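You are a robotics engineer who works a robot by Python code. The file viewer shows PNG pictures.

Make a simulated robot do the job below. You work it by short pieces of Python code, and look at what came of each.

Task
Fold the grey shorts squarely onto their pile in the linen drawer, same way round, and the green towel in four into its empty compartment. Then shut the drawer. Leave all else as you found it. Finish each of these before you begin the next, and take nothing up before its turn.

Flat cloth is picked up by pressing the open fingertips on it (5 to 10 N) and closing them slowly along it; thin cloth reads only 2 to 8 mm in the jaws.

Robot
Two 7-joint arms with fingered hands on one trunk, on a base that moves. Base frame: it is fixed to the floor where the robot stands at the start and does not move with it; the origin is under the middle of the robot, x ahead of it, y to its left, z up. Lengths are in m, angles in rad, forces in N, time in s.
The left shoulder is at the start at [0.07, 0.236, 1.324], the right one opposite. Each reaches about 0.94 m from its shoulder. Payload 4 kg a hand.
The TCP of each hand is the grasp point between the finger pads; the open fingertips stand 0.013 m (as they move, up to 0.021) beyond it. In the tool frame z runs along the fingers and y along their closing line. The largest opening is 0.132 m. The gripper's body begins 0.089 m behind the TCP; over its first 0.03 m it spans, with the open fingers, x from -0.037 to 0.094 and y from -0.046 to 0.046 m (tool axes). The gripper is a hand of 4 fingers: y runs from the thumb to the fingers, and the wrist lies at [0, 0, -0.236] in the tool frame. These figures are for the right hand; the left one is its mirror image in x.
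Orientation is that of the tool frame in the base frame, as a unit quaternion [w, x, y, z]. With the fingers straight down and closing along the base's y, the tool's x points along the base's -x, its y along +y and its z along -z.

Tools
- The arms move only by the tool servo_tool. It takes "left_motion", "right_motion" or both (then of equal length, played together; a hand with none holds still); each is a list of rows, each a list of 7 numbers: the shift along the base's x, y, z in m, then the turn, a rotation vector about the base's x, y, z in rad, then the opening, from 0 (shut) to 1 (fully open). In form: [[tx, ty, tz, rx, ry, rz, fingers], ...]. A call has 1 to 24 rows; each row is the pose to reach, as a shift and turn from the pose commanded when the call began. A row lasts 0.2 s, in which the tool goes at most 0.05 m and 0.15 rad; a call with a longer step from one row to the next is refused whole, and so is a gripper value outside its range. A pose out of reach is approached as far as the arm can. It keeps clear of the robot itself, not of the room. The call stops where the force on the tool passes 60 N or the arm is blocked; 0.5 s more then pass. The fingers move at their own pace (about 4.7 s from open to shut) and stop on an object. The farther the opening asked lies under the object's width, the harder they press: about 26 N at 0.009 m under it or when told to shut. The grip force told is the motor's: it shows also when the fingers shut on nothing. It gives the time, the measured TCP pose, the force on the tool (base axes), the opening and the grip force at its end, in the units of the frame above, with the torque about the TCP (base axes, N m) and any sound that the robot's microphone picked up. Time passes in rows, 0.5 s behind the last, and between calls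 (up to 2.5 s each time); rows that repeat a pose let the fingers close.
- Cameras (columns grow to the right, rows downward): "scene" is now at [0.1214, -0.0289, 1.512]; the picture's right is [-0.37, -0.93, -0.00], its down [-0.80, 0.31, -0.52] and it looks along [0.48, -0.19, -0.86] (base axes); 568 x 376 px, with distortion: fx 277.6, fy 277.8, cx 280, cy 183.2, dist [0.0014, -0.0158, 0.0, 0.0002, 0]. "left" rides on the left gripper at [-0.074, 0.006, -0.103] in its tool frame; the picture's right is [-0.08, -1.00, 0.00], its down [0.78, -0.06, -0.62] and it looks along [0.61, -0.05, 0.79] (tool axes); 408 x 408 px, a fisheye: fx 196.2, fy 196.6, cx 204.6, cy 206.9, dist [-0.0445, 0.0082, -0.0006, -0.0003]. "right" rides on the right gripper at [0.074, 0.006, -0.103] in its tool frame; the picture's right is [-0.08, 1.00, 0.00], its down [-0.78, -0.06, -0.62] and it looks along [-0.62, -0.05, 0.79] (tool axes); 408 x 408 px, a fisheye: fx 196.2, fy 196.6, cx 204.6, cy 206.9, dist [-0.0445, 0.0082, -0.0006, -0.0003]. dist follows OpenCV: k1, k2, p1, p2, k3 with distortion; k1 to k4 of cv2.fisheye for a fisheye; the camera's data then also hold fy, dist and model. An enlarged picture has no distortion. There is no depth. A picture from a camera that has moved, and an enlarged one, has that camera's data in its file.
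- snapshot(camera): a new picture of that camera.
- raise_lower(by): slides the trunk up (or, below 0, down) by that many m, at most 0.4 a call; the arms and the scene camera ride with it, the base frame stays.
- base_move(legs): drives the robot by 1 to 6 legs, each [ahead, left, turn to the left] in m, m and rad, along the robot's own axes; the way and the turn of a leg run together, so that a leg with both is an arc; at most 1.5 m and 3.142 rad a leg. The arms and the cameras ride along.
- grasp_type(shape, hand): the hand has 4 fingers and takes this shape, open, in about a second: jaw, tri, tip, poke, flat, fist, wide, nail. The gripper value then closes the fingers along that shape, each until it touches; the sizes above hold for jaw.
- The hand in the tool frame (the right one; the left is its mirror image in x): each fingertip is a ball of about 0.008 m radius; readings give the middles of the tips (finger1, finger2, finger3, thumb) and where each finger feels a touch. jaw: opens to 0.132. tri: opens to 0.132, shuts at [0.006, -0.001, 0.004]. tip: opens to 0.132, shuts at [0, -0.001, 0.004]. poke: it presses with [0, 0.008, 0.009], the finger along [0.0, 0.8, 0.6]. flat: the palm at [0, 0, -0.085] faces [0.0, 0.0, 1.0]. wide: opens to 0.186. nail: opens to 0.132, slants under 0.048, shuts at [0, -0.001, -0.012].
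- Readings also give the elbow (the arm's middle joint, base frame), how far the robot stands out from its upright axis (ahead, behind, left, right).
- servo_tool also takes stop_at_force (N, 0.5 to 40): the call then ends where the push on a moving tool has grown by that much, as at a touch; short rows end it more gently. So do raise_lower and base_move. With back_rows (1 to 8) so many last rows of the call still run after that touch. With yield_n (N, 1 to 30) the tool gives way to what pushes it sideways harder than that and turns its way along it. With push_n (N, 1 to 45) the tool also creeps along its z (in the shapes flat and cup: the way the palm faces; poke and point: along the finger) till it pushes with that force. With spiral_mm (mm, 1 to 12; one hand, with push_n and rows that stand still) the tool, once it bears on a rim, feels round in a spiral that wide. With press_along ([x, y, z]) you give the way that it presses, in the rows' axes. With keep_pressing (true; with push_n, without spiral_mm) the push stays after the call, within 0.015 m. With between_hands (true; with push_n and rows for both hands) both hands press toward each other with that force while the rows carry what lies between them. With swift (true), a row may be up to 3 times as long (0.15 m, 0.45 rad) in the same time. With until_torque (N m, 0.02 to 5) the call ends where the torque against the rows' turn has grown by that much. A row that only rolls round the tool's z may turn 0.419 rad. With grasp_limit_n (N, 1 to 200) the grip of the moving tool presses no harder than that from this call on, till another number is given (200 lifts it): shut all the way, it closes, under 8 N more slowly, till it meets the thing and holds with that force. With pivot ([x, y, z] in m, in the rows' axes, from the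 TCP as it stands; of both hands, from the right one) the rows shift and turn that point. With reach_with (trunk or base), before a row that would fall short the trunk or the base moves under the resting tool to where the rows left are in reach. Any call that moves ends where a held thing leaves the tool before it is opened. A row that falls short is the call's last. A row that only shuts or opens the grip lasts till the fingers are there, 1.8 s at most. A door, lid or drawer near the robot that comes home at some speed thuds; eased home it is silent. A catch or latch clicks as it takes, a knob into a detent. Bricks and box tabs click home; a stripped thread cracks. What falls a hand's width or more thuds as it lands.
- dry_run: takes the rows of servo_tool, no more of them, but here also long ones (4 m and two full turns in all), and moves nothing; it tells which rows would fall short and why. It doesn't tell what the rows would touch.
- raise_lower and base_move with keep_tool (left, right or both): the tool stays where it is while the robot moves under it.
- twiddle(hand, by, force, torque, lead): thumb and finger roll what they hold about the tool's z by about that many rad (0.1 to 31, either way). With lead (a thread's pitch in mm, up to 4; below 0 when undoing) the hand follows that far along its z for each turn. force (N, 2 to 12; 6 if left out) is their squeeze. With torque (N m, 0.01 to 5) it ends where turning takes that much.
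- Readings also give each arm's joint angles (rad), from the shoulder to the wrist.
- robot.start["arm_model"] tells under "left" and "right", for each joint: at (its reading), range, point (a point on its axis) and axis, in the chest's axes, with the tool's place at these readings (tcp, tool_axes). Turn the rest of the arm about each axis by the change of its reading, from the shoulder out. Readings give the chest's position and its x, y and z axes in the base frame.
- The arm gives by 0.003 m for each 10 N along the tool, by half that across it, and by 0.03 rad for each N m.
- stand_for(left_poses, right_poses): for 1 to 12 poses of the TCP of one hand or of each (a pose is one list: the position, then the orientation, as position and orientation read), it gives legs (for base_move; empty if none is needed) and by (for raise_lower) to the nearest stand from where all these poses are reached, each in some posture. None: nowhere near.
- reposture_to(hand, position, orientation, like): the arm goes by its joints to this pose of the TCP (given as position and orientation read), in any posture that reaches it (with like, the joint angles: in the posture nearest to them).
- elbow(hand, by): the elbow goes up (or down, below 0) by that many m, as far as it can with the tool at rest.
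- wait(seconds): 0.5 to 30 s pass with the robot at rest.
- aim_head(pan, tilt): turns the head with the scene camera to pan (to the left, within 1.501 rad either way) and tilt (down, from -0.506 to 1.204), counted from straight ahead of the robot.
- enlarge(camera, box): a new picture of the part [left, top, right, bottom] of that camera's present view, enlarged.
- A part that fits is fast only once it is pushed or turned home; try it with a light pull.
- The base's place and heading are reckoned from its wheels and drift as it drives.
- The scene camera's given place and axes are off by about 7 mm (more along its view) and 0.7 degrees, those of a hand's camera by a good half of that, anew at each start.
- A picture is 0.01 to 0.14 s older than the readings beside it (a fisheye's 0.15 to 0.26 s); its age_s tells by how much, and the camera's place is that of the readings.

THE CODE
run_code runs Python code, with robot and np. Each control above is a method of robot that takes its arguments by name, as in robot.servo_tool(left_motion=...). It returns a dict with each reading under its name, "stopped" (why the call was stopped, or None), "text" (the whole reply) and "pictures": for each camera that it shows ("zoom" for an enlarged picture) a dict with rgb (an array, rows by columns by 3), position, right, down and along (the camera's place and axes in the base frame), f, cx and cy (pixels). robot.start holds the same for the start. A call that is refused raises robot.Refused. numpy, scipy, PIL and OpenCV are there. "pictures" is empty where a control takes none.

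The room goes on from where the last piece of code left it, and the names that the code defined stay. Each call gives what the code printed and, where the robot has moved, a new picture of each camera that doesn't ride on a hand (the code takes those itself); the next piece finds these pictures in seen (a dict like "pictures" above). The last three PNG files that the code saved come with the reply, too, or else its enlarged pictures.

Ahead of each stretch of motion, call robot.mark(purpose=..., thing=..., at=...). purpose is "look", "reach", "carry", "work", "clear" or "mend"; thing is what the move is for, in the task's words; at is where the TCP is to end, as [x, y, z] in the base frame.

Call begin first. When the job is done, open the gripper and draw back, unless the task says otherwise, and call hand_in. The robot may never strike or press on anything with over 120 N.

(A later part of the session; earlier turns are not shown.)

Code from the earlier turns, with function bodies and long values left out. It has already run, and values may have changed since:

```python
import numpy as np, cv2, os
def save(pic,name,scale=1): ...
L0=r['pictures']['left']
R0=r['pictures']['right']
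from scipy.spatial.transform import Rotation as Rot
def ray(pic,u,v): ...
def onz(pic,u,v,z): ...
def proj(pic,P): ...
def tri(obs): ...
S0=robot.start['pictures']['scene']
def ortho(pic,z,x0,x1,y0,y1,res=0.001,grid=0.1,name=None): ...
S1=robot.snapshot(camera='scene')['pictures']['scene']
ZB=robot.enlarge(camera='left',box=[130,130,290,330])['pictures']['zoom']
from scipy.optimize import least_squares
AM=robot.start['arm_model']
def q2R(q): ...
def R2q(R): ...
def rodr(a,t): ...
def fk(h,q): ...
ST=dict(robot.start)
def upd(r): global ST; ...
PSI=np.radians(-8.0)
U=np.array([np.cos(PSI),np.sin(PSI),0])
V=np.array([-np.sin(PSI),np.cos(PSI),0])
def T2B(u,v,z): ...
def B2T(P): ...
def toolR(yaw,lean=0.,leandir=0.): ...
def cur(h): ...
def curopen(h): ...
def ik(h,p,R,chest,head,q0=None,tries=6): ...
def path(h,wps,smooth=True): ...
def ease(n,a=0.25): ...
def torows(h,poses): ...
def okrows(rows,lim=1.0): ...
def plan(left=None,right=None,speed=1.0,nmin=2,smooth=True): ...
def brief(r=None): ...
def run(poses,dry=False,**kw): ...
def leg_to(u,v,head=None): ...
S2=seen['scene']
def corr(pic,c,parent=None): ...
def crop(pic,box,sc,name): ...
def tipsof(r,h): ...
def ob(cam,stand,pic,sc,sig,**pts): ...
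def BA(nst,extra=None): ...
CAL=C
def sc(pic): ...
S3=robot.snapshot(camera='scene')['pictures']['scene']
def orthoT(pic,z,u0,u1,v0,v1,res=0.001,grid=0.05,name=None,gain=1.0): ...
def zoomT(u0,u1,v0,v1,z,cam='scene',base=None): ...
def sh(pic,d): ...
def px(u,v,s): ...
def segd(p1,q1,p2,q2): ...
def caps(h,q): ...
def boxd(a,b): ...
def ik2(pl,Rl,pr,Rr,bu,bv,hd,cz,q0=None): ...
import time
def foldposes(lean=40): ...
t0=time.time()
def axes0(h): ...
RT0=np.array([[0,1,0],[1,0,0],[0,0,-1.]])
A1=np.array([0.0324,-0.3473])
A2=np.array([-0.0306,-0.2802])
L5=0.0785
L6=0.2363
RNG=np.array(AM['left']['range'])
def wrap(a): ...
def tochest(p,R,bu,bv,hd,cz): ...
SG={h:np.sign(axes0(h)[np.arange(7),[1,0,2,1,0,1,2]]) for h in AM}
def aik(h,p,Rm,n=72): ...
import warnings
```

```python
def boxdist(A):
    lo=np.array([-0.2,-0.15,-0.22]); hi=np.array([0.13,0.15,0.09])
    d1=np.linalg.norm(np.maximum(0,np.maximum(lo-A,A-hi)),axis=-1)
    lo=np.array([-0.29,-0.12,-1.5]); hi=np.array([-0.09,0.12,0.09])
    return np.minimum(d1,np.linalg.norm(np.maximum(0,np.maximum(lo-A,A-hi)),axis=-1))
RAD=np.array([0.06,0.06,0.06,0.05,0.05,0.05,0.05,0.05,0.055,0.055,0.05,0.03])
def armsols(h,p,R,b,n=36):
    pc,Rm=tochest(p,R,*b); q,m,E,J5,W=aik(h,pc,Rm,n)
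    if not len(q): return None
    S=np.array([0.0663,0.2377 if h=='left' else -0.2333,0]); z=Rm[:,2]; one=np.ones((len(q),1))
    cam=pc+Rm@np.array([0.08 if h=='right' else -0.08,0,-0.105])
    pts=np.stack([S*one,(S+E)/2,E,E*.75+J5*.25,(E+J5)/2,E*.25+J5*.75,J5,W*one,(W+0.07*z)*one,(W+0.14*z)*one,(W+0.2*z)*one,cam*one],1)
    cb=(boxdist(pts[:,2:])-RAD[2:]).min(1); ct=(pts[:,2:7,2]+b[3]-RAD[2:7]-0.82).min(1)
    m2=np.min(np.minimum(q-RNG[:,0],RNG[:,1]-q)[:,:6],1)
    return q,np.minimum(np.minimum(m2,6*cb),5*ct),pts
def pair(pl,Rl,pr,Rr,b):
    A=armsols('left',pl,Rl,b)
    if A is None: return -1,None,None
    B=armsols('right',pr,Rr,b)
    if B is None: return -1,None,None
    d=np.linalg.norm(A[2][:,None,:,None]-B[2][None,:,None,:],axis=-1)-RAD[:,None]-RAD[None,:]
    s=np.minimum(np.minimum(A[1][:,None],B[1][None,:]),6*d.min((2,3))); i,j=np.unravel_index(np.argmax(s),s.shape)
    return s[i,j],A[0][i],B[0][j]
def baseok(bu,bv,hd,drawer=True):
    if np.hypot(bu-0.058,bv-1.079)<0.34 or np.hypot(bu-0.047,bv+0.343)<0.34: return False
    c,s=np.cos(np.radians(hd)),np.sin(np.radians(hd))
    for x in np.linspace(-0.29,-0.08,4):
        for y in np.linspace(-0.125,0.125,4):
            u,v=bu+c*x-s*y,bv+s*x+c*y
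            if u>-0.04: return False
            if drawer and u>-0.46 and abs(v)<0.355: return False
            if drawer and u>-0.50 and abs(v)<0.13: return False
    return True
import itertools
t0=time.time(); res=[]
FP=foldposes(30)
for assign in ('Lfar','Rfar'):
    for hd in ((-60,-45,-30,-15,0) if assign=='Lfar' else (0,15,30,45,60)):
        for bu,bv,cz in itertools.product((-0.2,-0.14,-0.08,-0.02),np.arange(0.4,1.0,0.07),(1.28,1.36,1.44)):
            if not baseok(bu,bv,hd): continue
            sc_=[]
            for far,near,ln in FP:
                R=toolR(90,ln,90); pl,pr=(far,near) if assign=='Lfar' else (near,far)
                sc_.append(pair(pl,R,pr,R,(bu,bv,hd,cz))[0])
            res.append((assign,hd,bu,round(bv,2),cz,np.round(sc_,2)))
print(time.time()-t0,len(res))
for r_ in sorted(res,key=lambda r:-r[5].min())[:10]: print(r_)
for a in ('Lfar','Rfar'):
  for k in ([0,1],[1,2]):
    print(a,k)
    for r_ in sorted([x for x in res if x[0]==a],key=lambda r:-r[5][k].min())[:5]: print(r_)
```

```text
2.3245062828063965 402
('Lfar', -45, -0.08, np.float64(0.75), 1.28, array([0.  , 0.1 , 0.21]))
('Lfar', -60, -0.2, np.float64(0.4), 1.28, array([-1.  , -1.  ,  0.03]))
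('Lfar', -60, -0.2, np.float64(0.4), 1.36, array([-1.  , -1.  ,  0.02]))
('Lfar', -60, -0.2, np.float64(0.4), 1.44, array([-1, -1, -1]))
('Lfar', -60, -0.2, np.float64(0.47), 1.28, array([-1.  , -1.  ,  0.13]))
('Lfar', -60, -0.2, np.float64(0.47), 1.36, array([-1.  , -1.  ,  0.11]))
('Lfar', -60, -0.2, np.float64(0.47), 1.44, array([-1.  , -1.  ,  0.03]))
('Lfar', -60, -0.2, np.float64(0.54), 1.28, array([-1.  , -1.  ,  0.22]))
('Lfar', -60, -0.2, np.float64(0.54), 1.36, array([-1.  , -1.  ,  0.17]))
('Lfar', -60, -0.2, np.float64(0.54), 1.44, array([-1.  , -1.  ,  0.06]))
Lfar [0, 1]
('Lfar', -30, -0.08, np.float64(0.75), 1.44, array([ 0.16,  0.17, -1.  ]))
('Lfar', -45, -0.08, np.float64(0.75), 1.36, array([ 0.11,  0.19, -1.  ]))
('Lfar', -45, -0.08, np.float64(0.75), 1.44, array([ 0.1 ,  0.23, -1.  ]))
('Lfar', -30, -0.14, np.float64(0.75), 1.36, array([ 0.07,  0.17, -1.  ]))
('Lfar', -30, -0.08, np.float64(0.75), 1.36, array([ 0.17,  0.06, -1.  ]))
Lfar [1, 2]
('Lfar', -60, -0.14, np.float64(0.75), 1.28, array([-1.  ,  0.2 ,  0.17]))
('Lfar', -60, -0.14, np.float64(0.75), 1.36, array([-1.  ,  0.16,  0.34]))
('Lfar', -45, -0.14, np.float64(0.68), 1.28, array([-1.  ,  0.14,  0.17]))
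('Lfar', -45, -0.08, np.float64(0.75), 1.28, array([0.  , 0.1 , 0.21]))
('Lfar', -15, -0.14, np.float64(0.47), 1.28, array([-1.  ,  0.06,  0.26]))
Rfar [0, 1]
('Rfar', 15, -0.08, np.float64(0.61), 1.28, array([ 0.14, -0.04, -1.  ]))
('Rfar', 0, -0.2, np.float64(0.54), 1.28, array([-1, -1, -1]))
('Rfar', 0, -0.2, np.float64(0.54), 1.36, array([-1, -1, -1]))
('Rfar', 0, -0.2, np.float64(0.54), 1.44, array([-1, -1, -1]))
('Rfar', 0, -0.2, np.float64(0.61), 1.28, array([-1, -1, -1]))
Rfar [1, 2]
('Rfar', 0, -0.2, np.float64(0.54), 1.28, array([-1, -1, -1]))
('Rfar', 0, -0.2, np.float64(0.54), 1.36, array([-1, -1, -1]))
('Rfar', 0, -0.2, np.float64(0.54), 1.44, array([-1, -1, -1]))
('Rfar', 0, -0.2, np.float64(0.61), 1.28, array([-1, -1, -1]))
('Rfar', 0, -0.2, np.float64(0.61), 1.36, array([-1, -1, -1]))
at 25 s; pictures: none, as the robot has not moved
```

```python
def keyposes(uf=0.55,un=0.14,lean=15,out=8):
    K=[]
    for a,hz,ln,ot in ((1.12,0,0,0),(0.5,0.55,0,0),(0,0.9,lean/2,out/2),(-0.5,0.55,lean*.75,out*.75),(-1.05,0.1,lean,out)):
        far=T2B(uf,0.641+a*0.14,0.815+hz*0.14); near=T2B(un,0.641+a*0.245,0.815+hz*0.245)
        Rf=Rot.from_rotvec(-V*np.radians(ot))*toolR(90,ln,90)
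        K.append((far,Rf,near,toolR(90,ln,90)))
    return K
K=keyposes(); print(K[-1][1].apply([0,0,1])@U)
t0=time.time(); res=[]
for hd,bu,bv,cz in itertools.product((-55,-48,-41,-34,-27),(-0.16,-0.13,-0.10,-0.07,-0.04),(0.68,0.71,0.74,0.77,0.8),(1.28,1.32,1.36,1.40,1.44)):
    if not baseok(bu,bv,hd): continue
    res.append((hd,bu,bv,cz,np.round([pair(*k,(bu,bv,hd,cz))[0] for k in K],2)))
print(time.time()-t0,len(res))
for r_ in sorted(res,key=lambda r:-r[4].min())[:12]: print(r_)
b=sorted(res,key=lambda r:-r[4].min())[0]
for k in K:
    s,ql,qr=pair(*k,(b[1],b[2],b[0],b[3])); print(round(s,2),ql.round(2),qr.round(2))
```

```text
0.1344308925420632
4.484503746032715 385
(-55, -0.1, 0.77, 1.44, array([0.  , 0.04, 0.2 , 0.35, 0.52]))
(-41, -0.07, 0.74, 1.44, array([ 0.04, -0.08,  0.24,  0.34,  0.4 ]))
(-34, -0.1, 0.77, 1.28, array([ 0.  , -0.13,  0.16,  0.17,  0.28]))
(-55, -0.1, 0.77, 1.4, array([ 0.03, -0.14,  0.16,  0.28,  0.39]))
(-27, -0.1, 0.74, 1.28, array([-0.01, -0.15,  0.11,  0.1 ,  0.18]))
(-55, -0.16, 0.68, 1.28, array([-1.  , -1.  , -1.  ,  0.21,  0.28]))
(-55, -0.16, 0.68, 1.32, array([-1.  , -1.  , -1.  ,  0.24,  0.29]))
(-55, -0.16, 0.68, 1.36, array([-1.  , -1.  , -1.  ,  0.22,  0.4 ]))
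(-55, -0.16, 0.68, 1.4, array([-1.  , -1.  , -1.  ,  0.22,  0.41]))
(-55, -0.16, 0.68, 1.44, array([-1.  , -1.  , -1.  ,  0.22,  0.37]))
(-55, -0.16, 0.71, 1.28, array([-1.  , -1.  ,  0.05,  0.24,  0.26]))
(-55, -0.16, 0.71, 1.32, array([-1.  , -1.  ,  0.03,  0.28,  0.31]))
0.0 [-0.04  0.53  0.5   1.21 -1.33 -1.07 -3.  ] [-0.05 -0.4  -1.68  1.03  0.08 -1.43 -0.94]
0.04 [ 0.4   1.12 -0.69  1.43 -1.26 -0.38 -2.14] [ 0.26 -0.18 -1.71  1.69  0.85 -1.96 -1.63]
0.2 [ 1.55  0.95 -2.19  1.48 -1.06 -0.04 -1.63] [ 1.48 -0.16 -1.81  1.93 -1.27 -0.11  1.11]
0.35 [ 1.38  0.64 -2.13  1.11 -1.09  0.03 -1.63] [ 1.59 -0.   -2.22  1.78 -0.79  0.04  0.77]
0.52 [ 0.64  0.14 -0.17  0.64  0.28 -1.41  2.31] [ 1.22  0.16 -2.03  1.17 -0.95  0.13  0.09]
at 25 s; pictures: none, as the robot has not moved
```

```python
def emu(p,R,b):
    """pose that, from the present stand, is the same for the arm as (p,R) from stand b"""
    pc,Rm=tochest(p,R,*b); Rc=Rot.from_euler('z',ST['robot x, y, heading'][2]); x,y,_=ST['robot x, y, heading']
    return np.array([x,y,ST['chest position'][2]])+Rc.apply(pc), Rc*Rot.from_matrix(Rm)
def dryposes(Lp,Rp):
    kw={}
    if Lp: kw['left_motion']=torows('left',[(p,R,0.4) for p,R in Lp])
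    if Rp: kw['right_motion']=torows('right',[(p,R,0.4) for p,R in Rp])
    d=robot.dry_run(**kw); return '\n'.join(l for l in d['text'].split('\n') if 'fingertips' not in l)
def keyposes(uf=0.55,un=0.14,lean=20,out=5):
    K=[]
    for a,hz,ln,ot in ((1.12,0,0,0),(0.85,0.25,0,0),(0.5,0.55,lean/3,0),(0,0.9,lean/2,out/2),(-0.5,0.55,lean*.75,out*.75),(-1.05,0.1,lean,out)):
        far=T2B(uf,0.641+a*0.14,0.815+hz*0.14); near=T2B(un,0.641+a*0.24,0.815+hz*0.24)
        Rf=Rot.from_rotvec(-V*np.radians(ot))*toolR(-90,ln,90)
        K.append((far,Rf,near,toolR(90,ln,90)))
    return K
K=keyposes(); res=[]
for hd,bu,bv,cz in itertools.product((-55,-48,-41,-34,-27,-20),(-0.16,-0.13,-0.10,-0.07,-0.04),(0.68,0.71,0.74,0.77,0.8),(1.32,1.36,1.40,1.44)):
    if not baseok(bu,bv,hd): continue
    res.append((hd,bu,bv,cz,np.round([pair(*k,(bu,bv,hd,cz))[0] for k in K],2)))
for r_ in sorted(res,key=lambda r:-r[4].min())[:6]: print(r_)
for r_ in sorted(res,key=lambda r:-r[4][:4].min())[:6]: print(r_)
def teststand(b,K):
    pl,Rl=cur('left'); pr,Rr=cur('right')
    Lp=[(pl+[0,0.1,0.03],toolR(10))]; Rp=[(pr+0.1*U+[0,0,0.2],toolR(45))]
    k=K[0]; Lp.append(emu(k[0]+[0,0,0.05],k[1],b)); Rp.append(emu(k[2]+[0,0,0.05]-0.15*V,k[3],b))
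    for k in K: Lp.append(emu(k[0],k[1],b)); Rp.append(emu(k[2],k[3],b))
    print(b,dryposes(Lp,Rp))
for b in [(-0.10,0.77,-41,1.44),(-0.07,0.74,-41,1.44),(-0.10,0.77,-30,1.44),(-0.10,0.77,-41,1.38),(-0.13,0.79,-30,1.38)]: teststand(b,K)
```

```text
(-55, -0.1, 0.77, 1.4, array([ 0.04,  0.16, -0.03,  0.16,  0.22,  0.46]))
(-41, -0.07, 0.74, 1.36, array([ 0.08,  0.05, -0.1 ,  0.09,  0.17,  0.37]))
(-41, -0.07, 0.74, 1.4, array([ 0.08,  0.22, -0.1 ,  0.16,  0.22,  0.38]))
(-34, -0.07, 0.71, 1.4, array([ 0.02,  0.18, -0.11,  0.11,  0.23,  0.23]))
(-48, -0.1, 0.77, 1.32, array([ 0.06, -0.16, -0.02,  0.11,  0.13,  0.34]))
(-41, -0.1, 0.77, 1.32, array([ 0.08, -0.17,  0.05,  0.15,  0.22,  0.33]))
(-20, -0.13, 0.77, 1.4, array([ 0.16,  0.2 ,  0.18,  0.16, -1.  , -1.  ]))
(-27, -0.1, 0.77, 1.4, array([ 0.16,  0.2 ,  0.19,  0.15,  0.21, -1.  ]))
(-27, -0.1, 0.77, 1.44, array([ 0.15,  0.31,  0.17,  0.23, -1.  , -1.  ]))
(-20, -0.13, 0.77, 1.44, array([ 0.15,  0.31,  0.29,  0.24, -1.  , -1.  ]))
(-20, -0.1, 0.77, 1.44, array([ 0.2 ,  0.31,  0.26,  0.13, -1.  , -1.  ]))
(-27, -0.16, 0.8, 1.4, array([ 0.12,  0.22,  0.32,  0.22, -1.  , -1.  ]))
(-0.1, 0.77, -41, 1.44) left hand would fall short: row 1, 2, 8 (row 1: joint 6 at its end (1 is at the shoulder); short by 0.092 m and 1.239 rad; the last pose is in reach with the trunk moved by -0.1 m; with reach_with the robot looks for a place from which the rows are in reach)
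right hand would fall short: row 2, 3, 4, 5 (row 2: the arm would meet the robot's body; short by 0.012 m and 0.035 rad; another posture of the arm reaches the last pose; with reach_with the robot looks for a place from which the rows are in reach)
(-0.07, 0.74, -41, 1.44) left hand would fall short: row 1, 2, 8 (row 1: joint 6 at its end (1 is at the shoulder); short by 0.092 m and 1.239 rad; the last pose is in reach with the trunk moved by -0.15 m; with reach_with the robot looks for a place from which the rows are in reach)
right hand would fall short: row 2, 3, 4, 5 (row 2: the arm would meet the robot's body; short by 0.036 m and 0.105 rad; another posture of the arm reaches the last pose; with reach_with the robot looks for a place from which the rows are in reach)
(-0.1, 0.77, -30, 1.44) left hand would fall short: row 1, 2, 8 (row 1: joint 6 at its end (1 is at the shoulder); short by 0.092 m and 1.239 rad; the last pose is in reach with the trunk moved by -0.25 m; with reach_with the robot looks for a place from which the rows are in reach)
right hand would fall short: row 3, 4 (row 3: the arm would meet the robot's body; short by 0.119 m and 0.0 rad; another posture of the arm reaches the last pose; with reach_with the robot looks for a place from which the rows are in reach)
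(-0.1, 0.77, -41, 1.38) left hand would fall short: row 1, 2, 8 (row 1: joint 6 at its end (1 is at the shoulder); short by 0.092 m and 1.239 rad; the last pose is in reach with the trunk moved by -0.05 m; with reach_with the robot looks for a place from which the rows are in reach)
right hand would fall short: row 2, 3, 4, 5 (row 2: the arm would meet the robot's body; short by 0.01 m and 0.035 rad; another posture of the arm reaches the last pose; with reach_with the robot looks for a place from which the rows are in reach)
(-0.13, 0.79, -30, 1.38) left hand would fall short: row 1, 2, 8 (row 1: joint 6 at its end (1 is at the shoulder); short by 0.092 m and 1.239 rad; no clear posture reaches the last pose from here; it does with the base 0.1 m ahead and 0.0 to the left and the trunk moved by -0.15; with reach_with the robot looks for a place from which the rows are in reach)
right hand would fall short: row 3, 4 (row 3: the arm would meet the robot's body; short by 0.099 m and 0.0 rad; another posture of the arm reaches the last pose; with reach_with the robot looks for a place from which the rows are in reach)
at 25 s; pictures: scene
```

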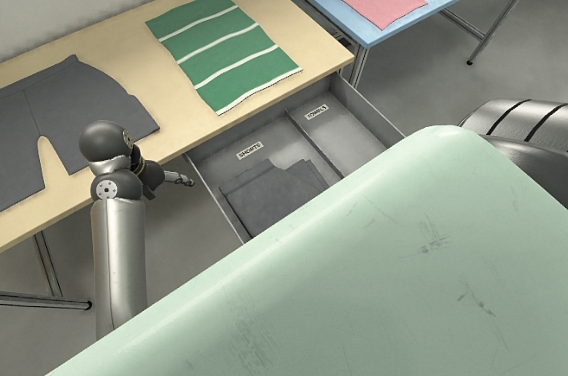

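```python
def rel(x,y,z,cz):
    X_,Y_,th=ST['robot x, y, heading']; return np.array([X_,Y_,ST['chest position'][2]-cz+z])+Rot.from_euler('z',th).apply([x,y,0])
def code(txt,n):
    if 'every row' in txt: return 'ok '
    import re
    m=re.search(r'row ([0-9, ]+)\(',txt); rows=[int(a) for a in m.group(1).replace(',',' ').split()]
    if n not in rows: return 'ok~'
    return 'alt' if 'another posture' in txt else ' - '
t0=time.time()
for cz in (1.30,1.38,1.45):
    print('chest',cz,'y=0.05..0.30')
    for x in (0.40,0.35,0.3,0.25,0.2):
        row=[]
        for y in (0.05,0.1,0.15,0.2,0.25):
            Rp=[(rel(0.40,-0.25,0.9,cz),toolR(45)),(rel(0.40,-0.05,0.86,cz),toolR(90)),(rel(x,y,0.815,cz),toolR(105))]
            Lp=[(rel(0.55,0.4,0.9,cz),toolR(90))]*2+[(rel(0.58,0.3,0.815,cz),toolR(90))]
            t=dryposes(Lp,Rp); t=[l for l in t.split('\n') if l.startswith('right')]; row.append(code(t[0],3) if t else 'ok ')
        print(x,row)
print(time.time()-t0)
```

```text
chest 1.3 y=0.05..0.30
0.4 ['ok ', 'ok ', 'ok ', 'ok ', ' - ']
0.35 ['ok ', 'ok ', 'ok ', ' - ', ' - ']
0.3 ['ok ', 'ok ', 'ok ', ' - ', ' - ']
0.25 ['ok ', 'ok ', 'ok ', ' - ', ' - ']
0.2 ['ok ', 'ok ', 'ok ', ' - ', ' - ']
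chest 1.38 y=0.05..0.30
0.4 ['ok ', 'ok ', 'ok ', ' - ', ' - ']
0.35 ['ok ', 'ok ', 'ok ', ' - ', ' - ']
0.3 ['ok ', 'ok ', 'ok ', ' - ', ' - ']
0.25 ['ok ', 'ok ', 'ok ', ' - ', ' - ']
0.2 ['ok ', 'ok ', ' - ', ' - ', ' - ']
chest 1.45 y=0.05..0.30
0.4 ['ok ', 'ok ', 'ok ', ' - ', ' - ']
0.35 ['ok ', 'ok ', 'ok ', ' - ', ' - ']
0.3 ['ok ', 'ok ', 'ok ', ' - ', ' - ']
0.25 ['ok ', 'ok ', 'ok ', ' - ', ' - ']
0.2 ['ok ', 'ok ', 'ok ', ' - ', ' - ']
44.48119258880615
at 25 s; pictures: scene
```

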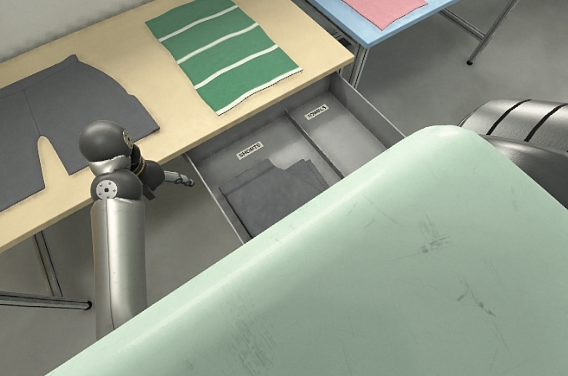

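```python
def seq1(bu,bv,hd,cz,shift,uf=0.54,un=0.155):
    b1=(bu,bv,hd,cz); b2=(bu,bv-shift,hd,cz)
    def Rf(ln,ot): return Rot.from_rotvec(-V*np.radians(ot))*toolR(90,ln,90)
    S=[(b1,(uf,0.80,0.86),Rf(0,0),(un,0.905,0.86),Rf(0,0)),
       (b1,(uf,0.80,0.812),Rf(0,0),(un,0.91,0.812),Rf(0,0)),
       (b1,(uf,0.77,0.86),Rf(0,3),(un,0.83,0.90),Rf(5,0)),
       (b1,(uf,0.641+shift/2,0.90),Rf(5,8),(un,0.641+shift/2,0.99),Rf(10,0)),
       (b2,(uf,0.51,0.87),Rf(10,8),(un,0.46,0.92),Rf(20,0)),
       (b2,(uf,0.48,0.83),Rf(15,10),(un,0.375,0.835),Rf(25,0))]
    Lp=[emu(T2B(*s[1]),s[2],s[0]) for s in S]; Rp=[emu(T2B(*s[3]),s[4],s[0]) for s in S]
    print([round(pair(T2B(*s[1]),s[2],T2B(*s[3]),s[4],s[0])[0],2) for s in S])
    pr,Rr=cur('right')
    Lp=[(rel(0.52,0.15,0.93,cz),toolR(90)),(rel(0.56,0.2,0.93,cz),toolR(90))]+Lp
    Rp=[(pr-0.03*U+[0,0,0.15],toolR(20,30,0)),(rel(0.36,-0.15,0.93,cz),toolR(90))]+Rp
    print((bu,bv,hd,cz,shift),dryposes(Lp,Rp))
seq1(-0.14,0.81,-10,1.324,0.22)
seq1(-0.12,0.80,-8,1.324,0.24)
seq1(-0.10,0.79,-6,1.36,0.24)
seq1(-0.10,0.79,-6,1.324,0.24)
```

```text
[np.float64(0.11), np.float64(0.17), np.float64(0.21), np.float64(0.17), np.float64(0.17), -1]
(-0.14, 0.81, -10, 1.324, 0.22) left hand would fall short: row 1, 2, 3, 8 (row 1: joint 6 at its end (1 is at the shoulder); short by 0.11 m and 0.017 rad; the last pose is in reach with the trunk moved by -0.05 m; with reach_with the robot looks for a place from which the rows are in reach)
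right hand would fall short: row 2, 3, 4, 5, 6, 7, 8 (row 2: joint 4 at its end (1 is at the shoulder); short by 0.261 m and 1.187 rad; another posture of the arm reaches the last pose; with reach_with the robot looks for a place from which the rows are in reach)
[np.float64(0.04), np.float64(0.17), np.float64(0.32), np.float64(0.1), np.float64(0.1), np.float64(0.16)]
(-0.12, 0.8, -8, 1.324, 0.24) left hand would fall short: row 1, 2, 3 (row 1: joint 6 at its end (1 is at the shoulder); short by 0.11 m and 0.017 rad; another posture of the arm reaches the last pose; with reach_with the robot looks for a place from which the rows are in reach)
right hand would fall short: row 2, 3, 4, 5, 6, 7, 8 (row 2: joint 4 at its end (1 is at the shoulder); short by 0.261 m and 1.187 rad; another posture of the arm reaches the last pose; with reach_with the robot looks for a place from which the rows are in reach)
[np.float64(0.13), np.float64(0.26), np.float64(0.31), np.float64(0.08), np.float64(0.14), np.float64(0.14)]
(-0.1, 0.79, -6, 1.36, 0.24) left hand would fall short: row 1, 2 (row 1: joint 6 at its end (1 is at the shoulder); short by 0.079 m and 0.017 rad; another posture of the arm reaches the last pose; with reach_with the robot looks for a place from which the rows are in reach)
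right hand would fall short: row 2, 3, 4, 5, 6, 7 (row 2: joint 4 at its end (1 is at the shoulder); short by 0.245 m and 1.152 rad; another posture of the arm reaches the last pose; with reach_with the robot looks for a place from which the rows are in reach)
[np.float64(0.07), np.float64(0.16), np.float64(0.18), np.float64(0.04), np.float64(0.05), np.float64(0.17)]
(-0.1, 0.79, -6, 1.324, 0.24) left hand would fall short: row 1, 2, 3 (row 1: joint 6 at its end (1 is at the shoulder); short by 0.11 m and 0.017 rad; another posture of the arm reaches the last pose; with reach_with the robot looks for a place from which the rows are in reach)
right hand would fall short: row 2, 3, 4, 5, 6, 7, 8 (row 2: joint 4 at its end (1 is at the shoulder); short by 0.261 m and 1.187 rad; another posture of the arm reaches the last pose; with reach_with the robot looks for a place from which the rows are in reach)
at 25 s; pictures: scene
```

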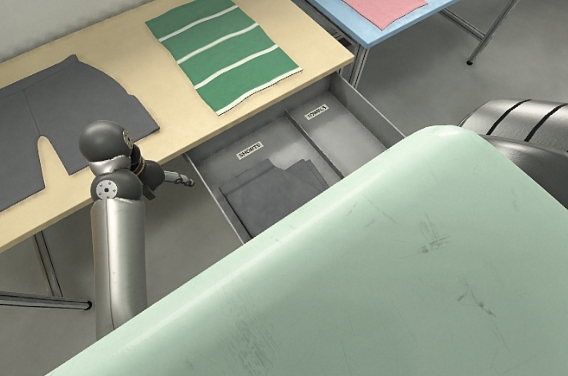

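```python
def Rf(ln,ot,yaw=90): return Rot.from_rotvec(-V*np.radians(ot))*toolR(yaw,ln,90)
def show(h,p,R,b,k=6):
    A=armsols(h,p,R,b,48)
    if A is None: print(h,'none'); return
    i=np.argsort(A[2][:,2,2]); i=i[np.linspace(0,len(i)-1,k).astype(int)]
    for j in i: print('  ',h,A[0][j].round(2),'score %.2f'%A[1][j],'elbow',A[2][j,2].round(2))
b1=(-0.10,0.79,-6,1.36); b2=(-0.10,0.55,-6,1.36)
print('start'); show('left',T2B(0.54,0.8,0.812),Rf(0,0),b1); show('right',T2B(0.155,0.91,0.812),Rf(0,0),b1)
print('apex'); show('left',T2B(0.54,0.76,0.9),Rf(5,8),b1); show('right',T2B(0.155,0.76,0.99),Rf(10,0),b1)
print('end'); show('left',T2B(0.54,0.48,0.83),Rf(15,10),b2); show('right',T2B(0.155,0.375,0.835),Rf(25,0),b2)
print('ready'); b0=(-0.64,0.36,0,1.324)
show('left',rel(0.56,0.2,0.9,1.324),toolR(90),b0); show('right',rel(0.38,-0.1,0.88,1.324),toolR(90),b0)
```

```text
start
   left [ 0.63 -0.16 -0.22  0.86 -0.03 -1.5   1.98] score 0.24 elbow [ 0.29  0.17 -0.26]
   left [ 0.65 -0.13 -0.21  0.83 -0.31 -1.49  2.23] score 0.27 elbow [ 0.3   0.18 -0.25]
   left [ 0.69 -0.27 -0.18  0.73  0.65 -1.43  1.34] score 0.13 elbow [ 0.3   0.14 -0.24]
   left [ 0.84 -0.06 -0.38  0.57 -0.92 -1.26  2.87] score 0.35 elbow [ 0.34  0.21 -0.21]
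   left [ 1.21 -0.32  1.89  0.23  1.12  0.31  0.06] score 0.08 elbow [ 0.38  0.16 -0.13]
   left [ 1.38 -0.12 -2.46  0.65 -0.81  0.51 -1.98] score 0.11 elbow [ 0.4   0.18 -0.09]
   right [ 0.04 -0.07 -1.16  1.67  0.06 -1.75 -0.57] score 0.26 elbow [ 0.09 -0.18 -0.34]
   right [-0.01 -0.1  -1.03  1.66 -0.33 -1.75 -0.32] score 0.26 elbow [ 0.08 -0.17 -0.34]
   right [ 0.13 -0.07 -1.34  1.63  0.63 -1.76 -0.96] score 0.24 elbow [ 0.12 -0.18 -0.34]
   right [-0.05 -0.19 -0.86  1.6  -0.89 -1.79  0.06] score 0.21 elbow [ 0.07 -0.14 -0.34]
   right [ 0.25 -0.12 -1.52  1.54  1.19 -1.84 -1.34] score 0.17 elbow [ 0.15 -0.16 -0.33]
   right [ 1.27 -0.38 -2.14  1.56 -1.12 -0.27  1.85] score 0.02 elbow [ 0.36 -0.08 -0.11]
apex
   left [ 0.62 -0.15 -0.46  1.13  0.04 -1.68  2.11] score 0.26 elbow [ 0.29  0.17 -0.26]
   left [ 0.64 -0.16 -0.55  1.09  0.51 -1.67  1.72] score 0.24 elbow [ 0.29  0.16 -0.26]
   left [ 0.68 -0.15 -0.31  1.03 -0.73 -1.66  2.74] score 0.25 elbow [ 0.31  0.18 -0.25]
   left [ 0.76 -0.35 -0.44  0.78  1.28 -1.49  0.96] score 0.06 elbow [ 0.31  0.11 -0.21]
   left [ 1.16 -0.03 -1.14  0.67 -1.42 -0.75 -2.49] score 0.05 elbow [ 0.39  0.2  -0.13]
   left [ 1.65 -0.16 -2.47  0.99 -0.85  0.36 -1.72] score 0.10 elbow [0.41 0.16 0.  ]
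   right [ 1.4   0.29 -1.67  2.4  -1.43 -0.29  1.98] score 0.03 elbow [ 0.4  -0.3  -0.06]
   right [ 1.4   0.29 -1.67  2.4  -1.43 -0.29  1.98] score 0.03 elbow [ 0.4  -0.3  -0.06]
   right [ 1.4   0.29 -1.67  2.4  -1.43 -0.29  1.98] score 0.03 elbow [ 0.4  -0.3  -0.06]
   right [ 1.4   0.29 -1.67  2.4  -1.43 -0.29  1.98] score 0.03 elbow [ 0.4  -0.3  -0.06]
   right [ 1.4   0.29 -1.67  2.4  -1.43 -0.29  1.98] score 0.03 elbow [ 0.4  -0.3  -0.06]
   right [ 2.23 -0.16 -2.39  2.43 -0.34 -0.19  2.11] score 0.08 elbow [ 0.35 -0.16  0.19]
end
   left [ 0.8  -0.3  -0.67  0.57  0.13 -1.43  2.23] score 0.10 elbow [ 0.32  0.12 -0.21]
   left [ 0.81 -0.28 -0.68  0.58 -0.01 -1.43  2.36] score 0.12 elbow [ 0.32  0.12 -0.21]
   left [ 0.82 -0.27 -0.68  0.57 -0.14 -1.43  2.49] score 0.13 elbow [ 0.32  0.13 -0.21]
   left [ 0.81 -0.36 -0.63  0.49  0.4  -1.38  1.98] score 0.05 elbow [ 0.31  0.1  -0.2 ]
   left [ 0.83 -0.4  -0.58  0.41  0.53 -1.32  1.85] score 0.00 elbow [ 0.32  0.09 -0.19]
   left [ 0.94 -0.28 -0.74  0.4  -0.54 -1.32  2.87] score 0.12 elbow [ 0.34  0.12 -0.17]
   right [-0.41 -0.06 -0.13  2.15  1.07 -1.94 -2.62] score 0.06 elbow [-0.04 -0.21 -0.33]
   right [-0.41 -0.06 -0.13  2.15  1.07 -1.94 -2.62] score 0.06 elbow [-0.04 -0.21 -0.33]
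   right [-0.44 -0.26  0.03  2.17  0.7  -1.89 -2.49] score -0.06 elbow [-0.05 -0.15 -0.32]
   right [-0.07  0.79 -0.45  2.13 -1.35 -0.54  0.45] score 0.12 elbow [ 0.08 -0.47 -0.26]
   right [ 0.45  1.07 -1.2   2.16 -0.92 -0.4   0.57] score 0.35 elbow [ 0.16 -0.52 -0.17]
   right [ 1.16  1.04 -2.08  2.18 -0.56 -0.32  0.7 ] score 0.33 elbow [ 0.24 -0.52 -0.09]
ready
   left [ 1.48  0.55 -1.77  1.46 -1.31 -0.05 -2.23] score 0.15 elbow [ 0.38  0.39 -0.04]
   left [ 1.48  0.55 -1.77  1.46 -1.31 -0.05 -2.23] score 0.15 elbow [ 0.38  0.39 -0.04]
   left [ 1.48  0.55 -1.77  1.46 -1.31 -0.05 -2.23] score 0.15 elbow [ 0.38  0.39 -0.04]
   left [ 1.69  0.48 -2.13  1.52 -1.07  0.13 -2.11] score 0.40 elbow [0.39 0.38 0.02]
   left [ 1.69  0.48 -2.13  1.52 -1.07  0.13 -2.11] score 0.40 elbow [0.39 0.38 0.02]
   left [ 1.83  0.39 -2.4   1.56 -0.85  0.25 -1.98] score 0.17 elbow [0.39 0.35 0.06]
   right [ 1.65  0.42 -2.14  2.09 -1.06 -0.18  1.6 ] score 0.40 elbow [ 0.39 -0.35  0.01]
   right [ 1.65  0.42 -2.14  2.09 -1.06 -0.18  1.6 ] score 0.40 elbow [ 0.39 -0.35  0.01]
   right [ 1.65  0.42 -2.14  2.09 -1.06 -0.18  1.6 ] score 0.40 elbow [ 0.39 -0.35  0.01]
   right [ 1.65  0.42 -2.14  2.09 -1.06 -0.18  1.6 ] score 0.40 elbow [ 0.39 -0.35  0.01]
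   right [ 1.65  0.42 -2.14  2.09 -1.06 -0.18  1.6 ] score 0.40 elbow [ 0.39 -0.35  0.01]
   right [ 1.92  0.18 -2.5   2.11 -0.66 -0.08  1.72] score 0.07 elbow [ 0.4  -0.28  0.09]
at 25 s; pictures: none, as the robot has not moved
```

```python
def seq1(bu,bv,hd,cz,shift,uf=0.54,un=0.155):
    b1=(bu,bv,hd,cz); b2=(bu,bv-shift,hd,cz)
    S=[(b1,(uf,0.80,0.85),Rf(0,8),(un,0.89,0.85),Rf(10,0)),
       (b1,(uf,0.80,0.812),Rf(0,0),(un,0.91,0.812),Rf(0,0)),
       (b1,(uf,0.79,0.85),Rf(0,5),(un,0.84,0.89),Rf(20,0)),
       (b1,(uf,0.641+shift/2,0.88),Rf(5,10),(un,0.641+shift/2,0.965),Rf(35,0)),
       (b2,(uf,0.50,0.86),Rf(10,10),(un,0.45,0.91),Rf(35,0)),
       (b2,(uf,0.485,0.83),Rf(15,10),(un,0.375,0.84),Rf(30,0))]
    Lp=[emu(T2B(*s[1]),s[2],s[0]) for s in S]; Rp=[emu(T2B(*s[3]),s[4],s[0]) for s in S]
    print([float(round(pair(T2B(*s[1]),s[2],T2B(*s[3]),s[4],s[0])[0],2)) for s in S])
    Lp=LW+Lp; Rp=RW+Rp
    print((bu,bv,hd,cz,shift),dryposes(Lp,Rp))
pr,Rr=cur('right'); pl,Rl=cur('left'); cz0=ST['chest position'][2]
RW=[(pr-0.035*Rr.apply([0,0,1]),Rr),(rel(0.17,-0.36,0.80,cz0),toolR(0,62,5)),(rel(0.27,-0.28,0.85,cz0),toolR(25,52,25)),(rel(0.36,-0.10,0.87,cz0),toolR(65,38,55)),(rel(0.34,0.04,0.87,cz0),toolR(85,22,80))]
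LW=[(pl,Rl),(rel(0.51,0.07,0.875,cz0),toolR(90,4,0)),(rel(0.55,0.09,0.875,cz0),toolR(90,8,0)),(rel(0.6,0.11,0.875,cz0),toolR(90,12,0)),(rel(0.63,0.12,0.875,cz0),toolR(90,14,0))]
seq1(-0.10,0.79,-6,1.324,0.26)
seq1(-0.10,0.79,-6,1.36,0.26)
seq1(-0.12,0.80,-8,1.324,0.26)
```

```text
[0.18, 0.16, 0.3, -1.0, 0.11, 0.23]
(-0.1, 0.79, -6, 1.324, 0.26) left hand would fall short: row 6, 7 (row 6: the arm would meet the other arm; short by 0.007 m and 0.017 rad; another posture of the arm reaches the last pose; with reach_with the robot looks for a place from which the rows are in reach)
right hand would fall short: row 7, 9 (row 7: the arm would meet the other arm; short by 0.034 m and 0.157 rad; another posture of the arm reaches the last pose; with reach_with the robot looks for a place from which the rows are in reach)
[0.29, 0.26, 0.38, 0.09, 0.21, 0.22]
(-0.1, 0.79, -6, 1.36, 0.26) left hand would fall short: row 7 (row 7: the arm would meet the other arm; short by 0.03 m and 0.105 rad; another posture of the arm reaches the last pose; with reach_with the robot looks for a place from which the rows are in reach)
right hand would fall short: row 7 (row 7: the arm would meet the other arm; short by 0.038 m and 0.175 rad; another posture of the arm reaches the last pose; with reach_with the robot looks for a place from which the rows are in reach)
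[0.28, 0.17, 0.36, 0.09, 0.17, 0.23]
(-0.12, 0.8, -8, 1.324, 0.26) left hand would fall short: row 7 (row 7: the arm would meet the other arm; short by 0.011 m and 0.035 rad; another posture of the arm reaches the last pose; with reach_with the robot looks for a place from which the rows are in reach)
right hand would fall short: row 7 (row 7: the arm would meet the other arm; short by 0.038 m and 0.175 rad; another posture of the arm reaches the last pose; with reach_with the robot looks for a place from which the rows are in reach)
at 25 s; pictures: scene
```

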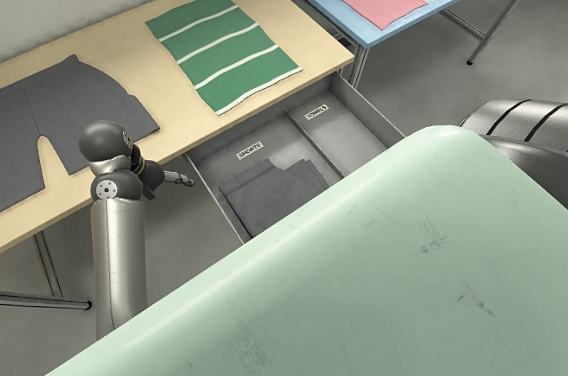

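```python
pr,Rr=cur('right')
robot.mark(purpose='clear',thing='linen drawer handle',at=list(RW[2][0]))
r=run({'right':[(pr+0.002*U,Rr,0.3)]}); print(r['right_grip_width'])
if r['right_grip_width']<0.03: r=run({'right':[(pr+0.002*U,Rr,0.3)]*3})
brief(r)
P=plan(right=[(RW[0][0],Rr,0.32),(rel(0.165,-0.36,0.80,cz0),toolR(0,62,5),0.36),(rel(0.22,-0.32,0.855,cz0),toolR(12,56,15),0.38),(rel(0.30,-0.25,0.88,cz0),toolR(30,46,28),0.38)],speed=0.8)
run(P,dry=True)
print(np.array([B2T(p) for p,R,g in P['right']]).round(3))
```

```text
0.0106
t 27.0 stopped: None base [-0.0219, 0.2305, -0.146] chest z 1.3248
  left T [-0.1591  0.409   0.875 ] F [-0.2, 0.1, -0.2] w 0.1319 gf 0.2 q [0.227, -0.058, -0.468, 1.763, 0.129, -2.005, 1.916] elb [-0.46  0.56  0.99]
  right T [-0.4458  0.0005  0.6957] F [0.4, 0.3, 0.5] w 0.0422 gf 0.1 q [-0.628, 0.695, -0.977, 1.297, 1.208, 0.307, 0.974] elb [-0.72 -0.08  1.08]
  > right joints allow a turn about the tool's z of: [3.316, -4.014]
12 rows; dry: every row is in reach
right fingertips at the last pose, as now bent (base frame): [[0.252, -0.03, 0.896], [0.26, -0.052, 0.896], [0.268, -0.073, 0.897], [0.221, -0.068, 0.855]]
[[-0.462  0.001  0.699]
 [-0.48   0.001  0.707]
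 [-0.48  -0.     0.729]
 [-0.478 -0.003  0.768]
 [-0.477 -0.004  0.802]
 [-0.462  0.006  0.827]
 [-0.435  0.025  0.848]
 [-0.411  0.044  0.86 ]
 [-0.388  0.063  0.87 ]
 [-0.367  0.082  0.877]
 [-0.351  0.096  0.88 ]
 [-0.341  0.105  0.88 ]]
at 27 s; pictures: scene
```

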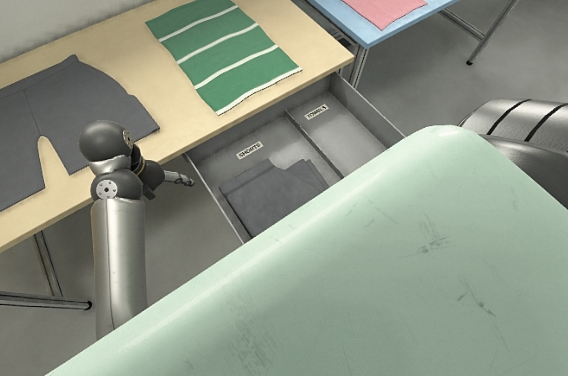

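```python
r=run(P); brief(r)
R5=robot.snapshot(camera='right')['pictures']['right']; save(R5,'r.png',2)
orthoT(corr(R5,CAL['right']),0.678,-0.45,0.05,-0.35,0.35,res=0.0007,name='o.png',gain=1.2);
```

```text
t 30.5 stopped: None base [-0.0218, 0.2305, -0.146] chest z 1.324
  left T [-0.159   0.4091  0.875 ] F [-0.2, 0.0, -0.2] w 0.1319 gf 0.1 q [0.225, -0.056, -0.468, 1.768, 0.129, -2.009, 1.916] elb [-0.46  0.56  0.99]
  right T [-0.3411  0.1059  0.8793] F [0.6, 0.2, 0.2] w 0.049 gf 0.1 q [-0.602, 1.503, -0.845, 2.423, 0.609, -0.384, 0.634] elb [-0.58 -0.22  1.27]
  > right joints allow a turn about the tool's z of: [2.269, -3.491]
at 31 s; pictures: scene, r.png, o.png
```

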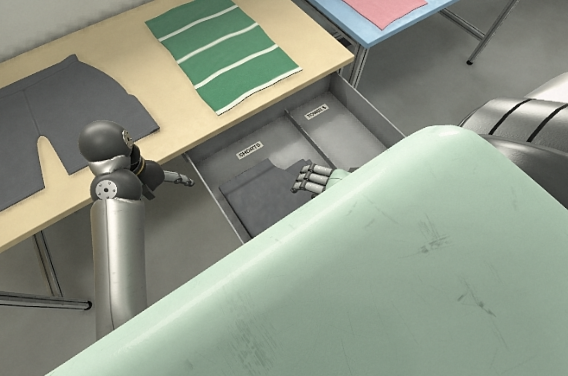

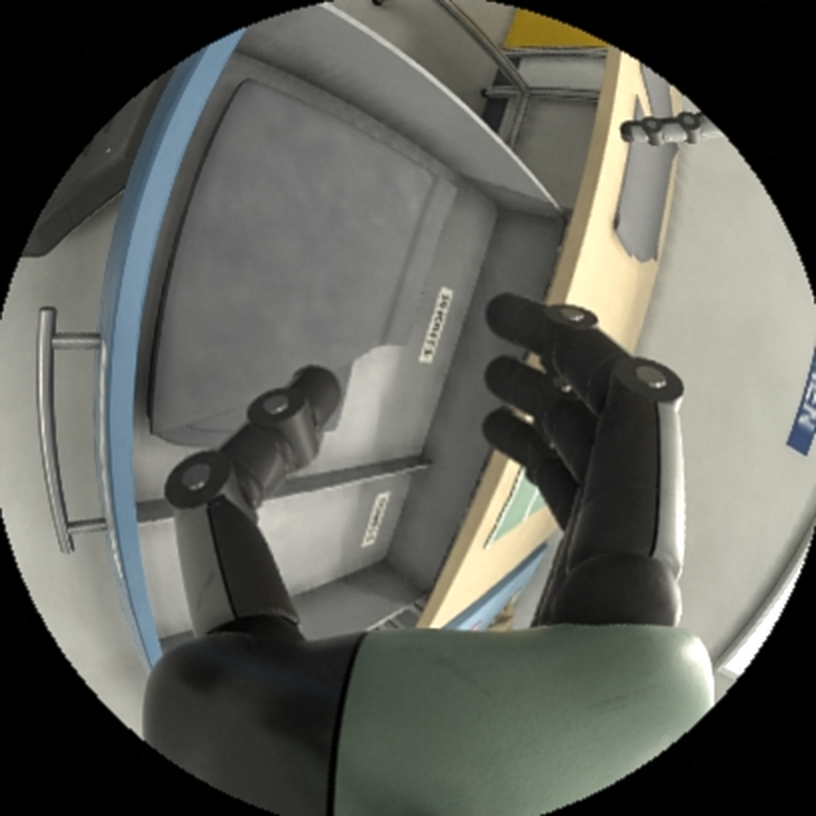

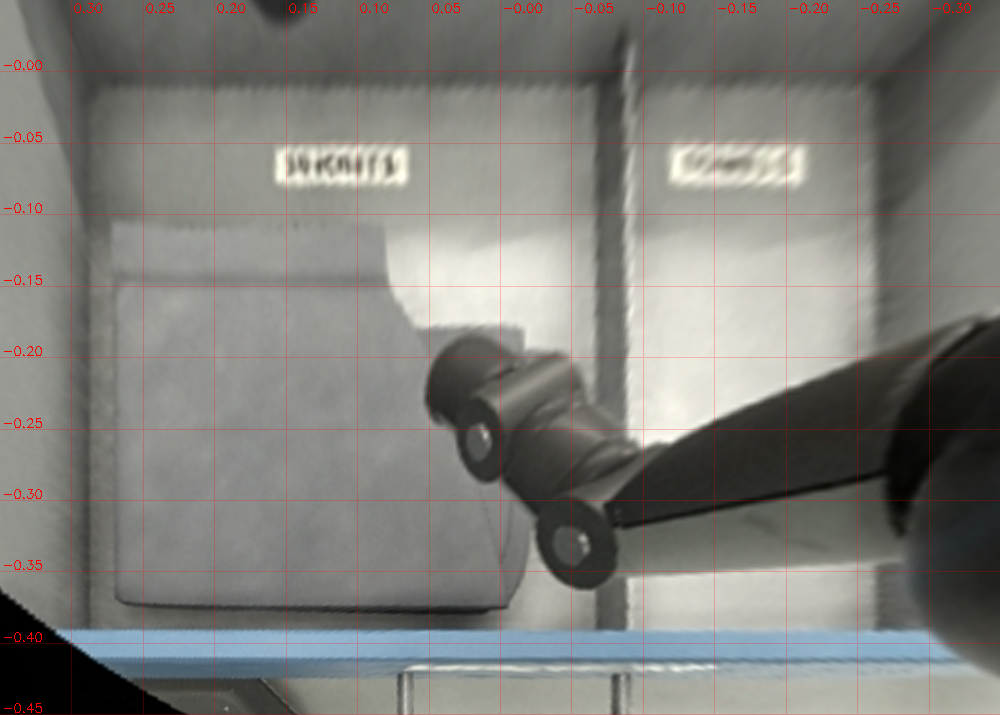

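```python
b1=(-0.11,0.795,-8,1.36); b2=(-0.11,0.535,-8,1.36)
print('start'); show('left',T2B(0.54,0.8,0.812),Rf(0,0,-90),b1,9)
print('apex'); show('left',T2B(0.54,0.77,0.88),Rf(5,10,-90),b1,9)
print('end'); show('left',T2B(0.54,0.485,0.83),Rf(15,10,-90),b2,9)
print('ready'); b0=(-0.64,0.36,0,1.36)
PL=rel(0.57,0.20,0.91,cz0); RL=toolR(-82,8,0)
show('left',PL,RL,b0,9)
A=armsols('left',PL,RL,b0,96); j=np.argmax(np.where(A[0][:,2]<-1.2,A[1],-9)); qL=A[0][j]; print(qL)
q0=np.array(ST['left_joint angles'])
for t in np.linspace(0,1,9):
    p,R,pts=fk('left',q0+(qL-q0)*t); print((p+[0,0,1.36]).round(3),R[:,2].round(2),R[:,1].round(2))
```

```text
start
   left [ 0.65 -0.15 -0.19  0.84  0.03 -1.5  -1.21] score 0.25 elbow [ 0.3   0.18 -0.25]
   left [ 0.66 -0.12 -0.19  0.82 -0.25 -1.49 -0.96] score 0.28 elbow [ 0.3   0.19 -0.25]
   left [ 0.67 -0.21 -0.19  0.78  0.44 -1.46 -1.6 ] score 0.19 elbow [ 0.3   0.16 -0.25]
   left [ 0.74 -0.07 -0.22  0.71 -0.65 -1.41 -0.57] score 0.33 elbow [ 0.32  0.21 -0.23]
   left [ 0.84 -0.04 -0.33  0.57 -0.88 -1.28 -0.32] score 0.36 elbow [ 0.34  0.21 -0.21]
   left [ 0.89 -0.36  0.2   0.43  1.   -1.11 -2.23] score 0.04 elbow [ 0.34  0.12 -0.18]
   left [ 1.26 -0.14 -2.18  0.35 -1.05  0.39  0.83] score 0.27 elbow [ 0.38  0.16 -0.12]
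   left [ 1.31 -0.37  2.23  0.54  0.92  0.47  2.87] score 0.03 elbow [ 0.38  0.14 -0.1 ]
   left [ 1.4  -0.37  2.5   0.68  0.7   0.57  2.62] score 0.03 elbow [ 0.39  0.13 -0.08]
apex
   left [ 0.59 -0.1  -0.46  1.13  0.11 -1.61 -1.09] score 0.30 elbow [ 0.28  0.19 -0.27]
   left [ 0.6  -0.09 -0.41  1.13 -0.2  -1.61 -0.83] score 0.31 elbow [ 0.29  0.19 -0.27]
   left [ 0.63 -0.09 -0.37  1.09 -0.49 -1.6  -0.57] score 0.31 elbow [ 0.29  0.2  -0.26]
   left [ 0.64 -0.18 -0.53  1.    0.84 -1.57 -1.72] score 0.22 elbow [ 0.29  0.16 -0.25]
   left [ 0.68 -0.25 -0.47  0.91  1.08 -1.49 -1.98] score 0.15 elbow [ 0.3   0.14 -0.24]
   left [ 0.73 -0.36 -0.29  0.8   1.26 -1.33 -2.23] score 0.04 elbow [ 0.3   0.11 -0.22]
   left [ 0.98  0.01 -0.79  0.74 -1.34 -1.1   0.45] score 0.12 elbow [ 0.37  0.22 -0.17]
   left [ 1.35  0.03 -1.79  0.82 -1.23 -0.21  0.96] score 0.24 elbow [ 0.4   0.22 -0.08]
   left [ 1.63 -0.13 -2.53  1.02 -0.78  0.32  1.47] score 0.04 elbow [ 0.41  0.18 -0.01]
end
   left [ 0.75 -0.21 -0.65  0.69  0.16 -1.47 -0.96] score 0.19 elbow [ 0.31  0.15 -0.23]
   left [ 0.76 -0.19 -0.65  0.7   0.02 -1.48 -0.83] score 0.21 elbow [ 0.32  0.15 -0.23]
   left [ 0.77 -0.18 -0.64  0.7  -0.12 -1.47 -0.7 ] score 0.22 elbow [ 0.32  0.16 -0.23]
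   left [ 0.76 -0.26 -0.63  0.63  0.43 -1.44 -1.21] score 0.14 elbow [ 0.31  0.13 -0.22]
   left [ 0.77 -0.3  -0.59  0.58  0.56 -1.4  -1.34] score 0.11 elbow [ 0.31  0.12 -0.22]
   left [ 0.82 -0.17 -0.65  0.64 -0.4  -1.44 -0.45] score 0.23 elbow [ 0.33  0.16 -0.21]
   left [ 0.85 -0.17 -0.67  0.59 -0.53 -1.41 -0.32] score 0.23 elbow [ 0.34  0.16 -0.2 ]
   left [ 0.9  -0.17 -0.7   0.52 -0.65 -1.36 -0.19] score 0.23 elbow [ 0.35  0.16 -0.19]
   left [ 0.97 -0.19 -0.77  0.42 -0.76 -1.27 -0.06] score 0.21 elbow [ 0.36  0.15 -0.17]
ready
   left [ 0.29 -0.01 -0.11  1.67  0.02 -1.82 -1.34] score 0.19 elbow [ 0.2   0.23 -0.32]
   left [ 0.3   0.03 -0.18  1.66  0.22 -1.82 -1.47] score 0.19 elbow [ 0.2   0.24 -0.32]
   left [ 0.32  0.06 -0.25  1.65  0.42 -1.83 -1.6 ] score 0.18 elbow [ 0.2   0.25 -0.32]
   left [ 0.34  0.1  -0.33  1.63  0.62 -1.84 -1.72] score 0.16 elbow [ 0.21  0.26 -0.32]
   left [ 0.38  0.13 -0.41  1.61  0.82 -1.87 -1.85] score 0.14 elbow [ 0.22  0.27 -0.31]
   left [ 0.42  0.17 -0.49  1.57  1.02 -1.9  -1.98] score 0.11 elbow [ 0.23  0.28 -0.3 ]
   left [ 0.48  0.21 -0.6   1.53  1.23 -1.95 -2.11] score 0.06 elbow [ 0.25  0.29 -0.29]
   left [ 1.46  0.59 -1.85  1.55 -1.14 -0.2   1.09] score 0.32 elbow [ 0.37  0.4  -0.04]
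   left [ 1.8   0.4  -2.43  1.62 -0.74  0.04  1.34] score 0.13 elbow [0.39 0.35 0.05]
[ 1.596   0.5416 -2.0724  1.5738 -1.0103 -0.0996  1.1684]
[0.474 0.054 0.913] [-0.01  0.   -1.  ] [0.01 1.   0.  ]
[0.56  0.009 0.964] [ 0.37  0.04 -0.93] [0.37 0.91 0.18]
[ 0.61  -0.05   1.012] [ 0.63 -0.06 -0.77] [0.61 0.65 0.46]
[ 0.626 -0.103  1.035] [ 0.74 -0.21 -0.64] [0.67 0.26 0.69]
[ 0.62  -0.13   1.023] [ 0.71 -0.36 -0.6 ] [ 0.59 -0.17  0.79]
[ 0.609 -0.113  0.984] [ 0.61 -0.42 -0.68] [ 0.43 -0.54  0.72]
[ 0.601 -0.045  0.939] [ 0.47 -0.36 -0.81] [ 0.27 -0.81  0.52]
[0.592 0.064 0.91 ] [ 0.32 -0.2  -0.93] [ 0.17 -0.95  0.26]
[0.573 0.194 0.911] [ 0.14 -0.   -0.99] [ 0.14 -0.99  0.02]
at 31 s; pictures: none, as the robot has not moved
```

```python
ZBc=corr(ZB,CAL['left'])
for nm,a in dict(skL=(330,55),skR=(487,63),topL=(318,80),topR=(497,95),sideL=(209,187),sideR=(581,207),sideL2=(219,300)).items():
    print(nm,[onz(ZBc,*px(*a,2),z)[:2].round(3).tolist() for z in (0.03,0.1,0.18)])
R0c=corr(R0,CAL['right']); L0c=corr(L0,CAL['left'])
print(tri([(ZBc,*px(497,95,2)),(R0c,*px(555,121,2))]),tri([(ZBc,*px(318,80,2)),(R0c,*px(652,137,2))]),tri([(ZBc,*px(581,207,2)),(R0c,*px(470,47,2))]))
print('foot',B2T(onz(sc(S1),165,251,0.01)),B2T(onz(sc(S2),178,268,0.01)),B2T(onz(sc(S3),89,304,0.01)),B2T(onz(sc(S0),78,287,0.01)))
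Zf=robot.enlarge(camera='scene',box=[0,225,130,330])['pictures']['zoom']; save(Zf,'z1.png',2)
```

```text
skL [[0.24, 0.112], [0.263, 0.108], [0.29, 0.103]]
skR [[0.246, -0.118], [0.269, -0.106], [0.295, -0.091]]
topL [[0.201, 0.129], [0.228, 0.124], [0.258, 0.118]]
topR [[0.199, -0.142], [0.225, -0.128], [0.256, -0.111]]
sideL [[0.005, 0.309], [0.046, 0.29], [0.093, 0.269]]
sideR [[0.015, -0.321], [0.056, -0.293], [0.101, -0.262]]
sideL2 [[-0.24, 0.313], [-0.181, 0.294], [-0.114, 0.272]]
(array([ 0.2588, -0.1134,  0.1758]), [0.0045, 0.0045]) (array([0.2535, 0.1183, 0.1651]), [0.0011, 0.0011]) (array([ 0.1054, -0.2656,  0.1748]), [0.0066, 0.0066])
foot [0.0545 1.0814 0.01  ] [0.0467 1.0862 0.01  ] [0.052  1.0769 0.01  ] [0.0523 1.0783 0.01  ]
at 31 s; pictures: z1.png
```

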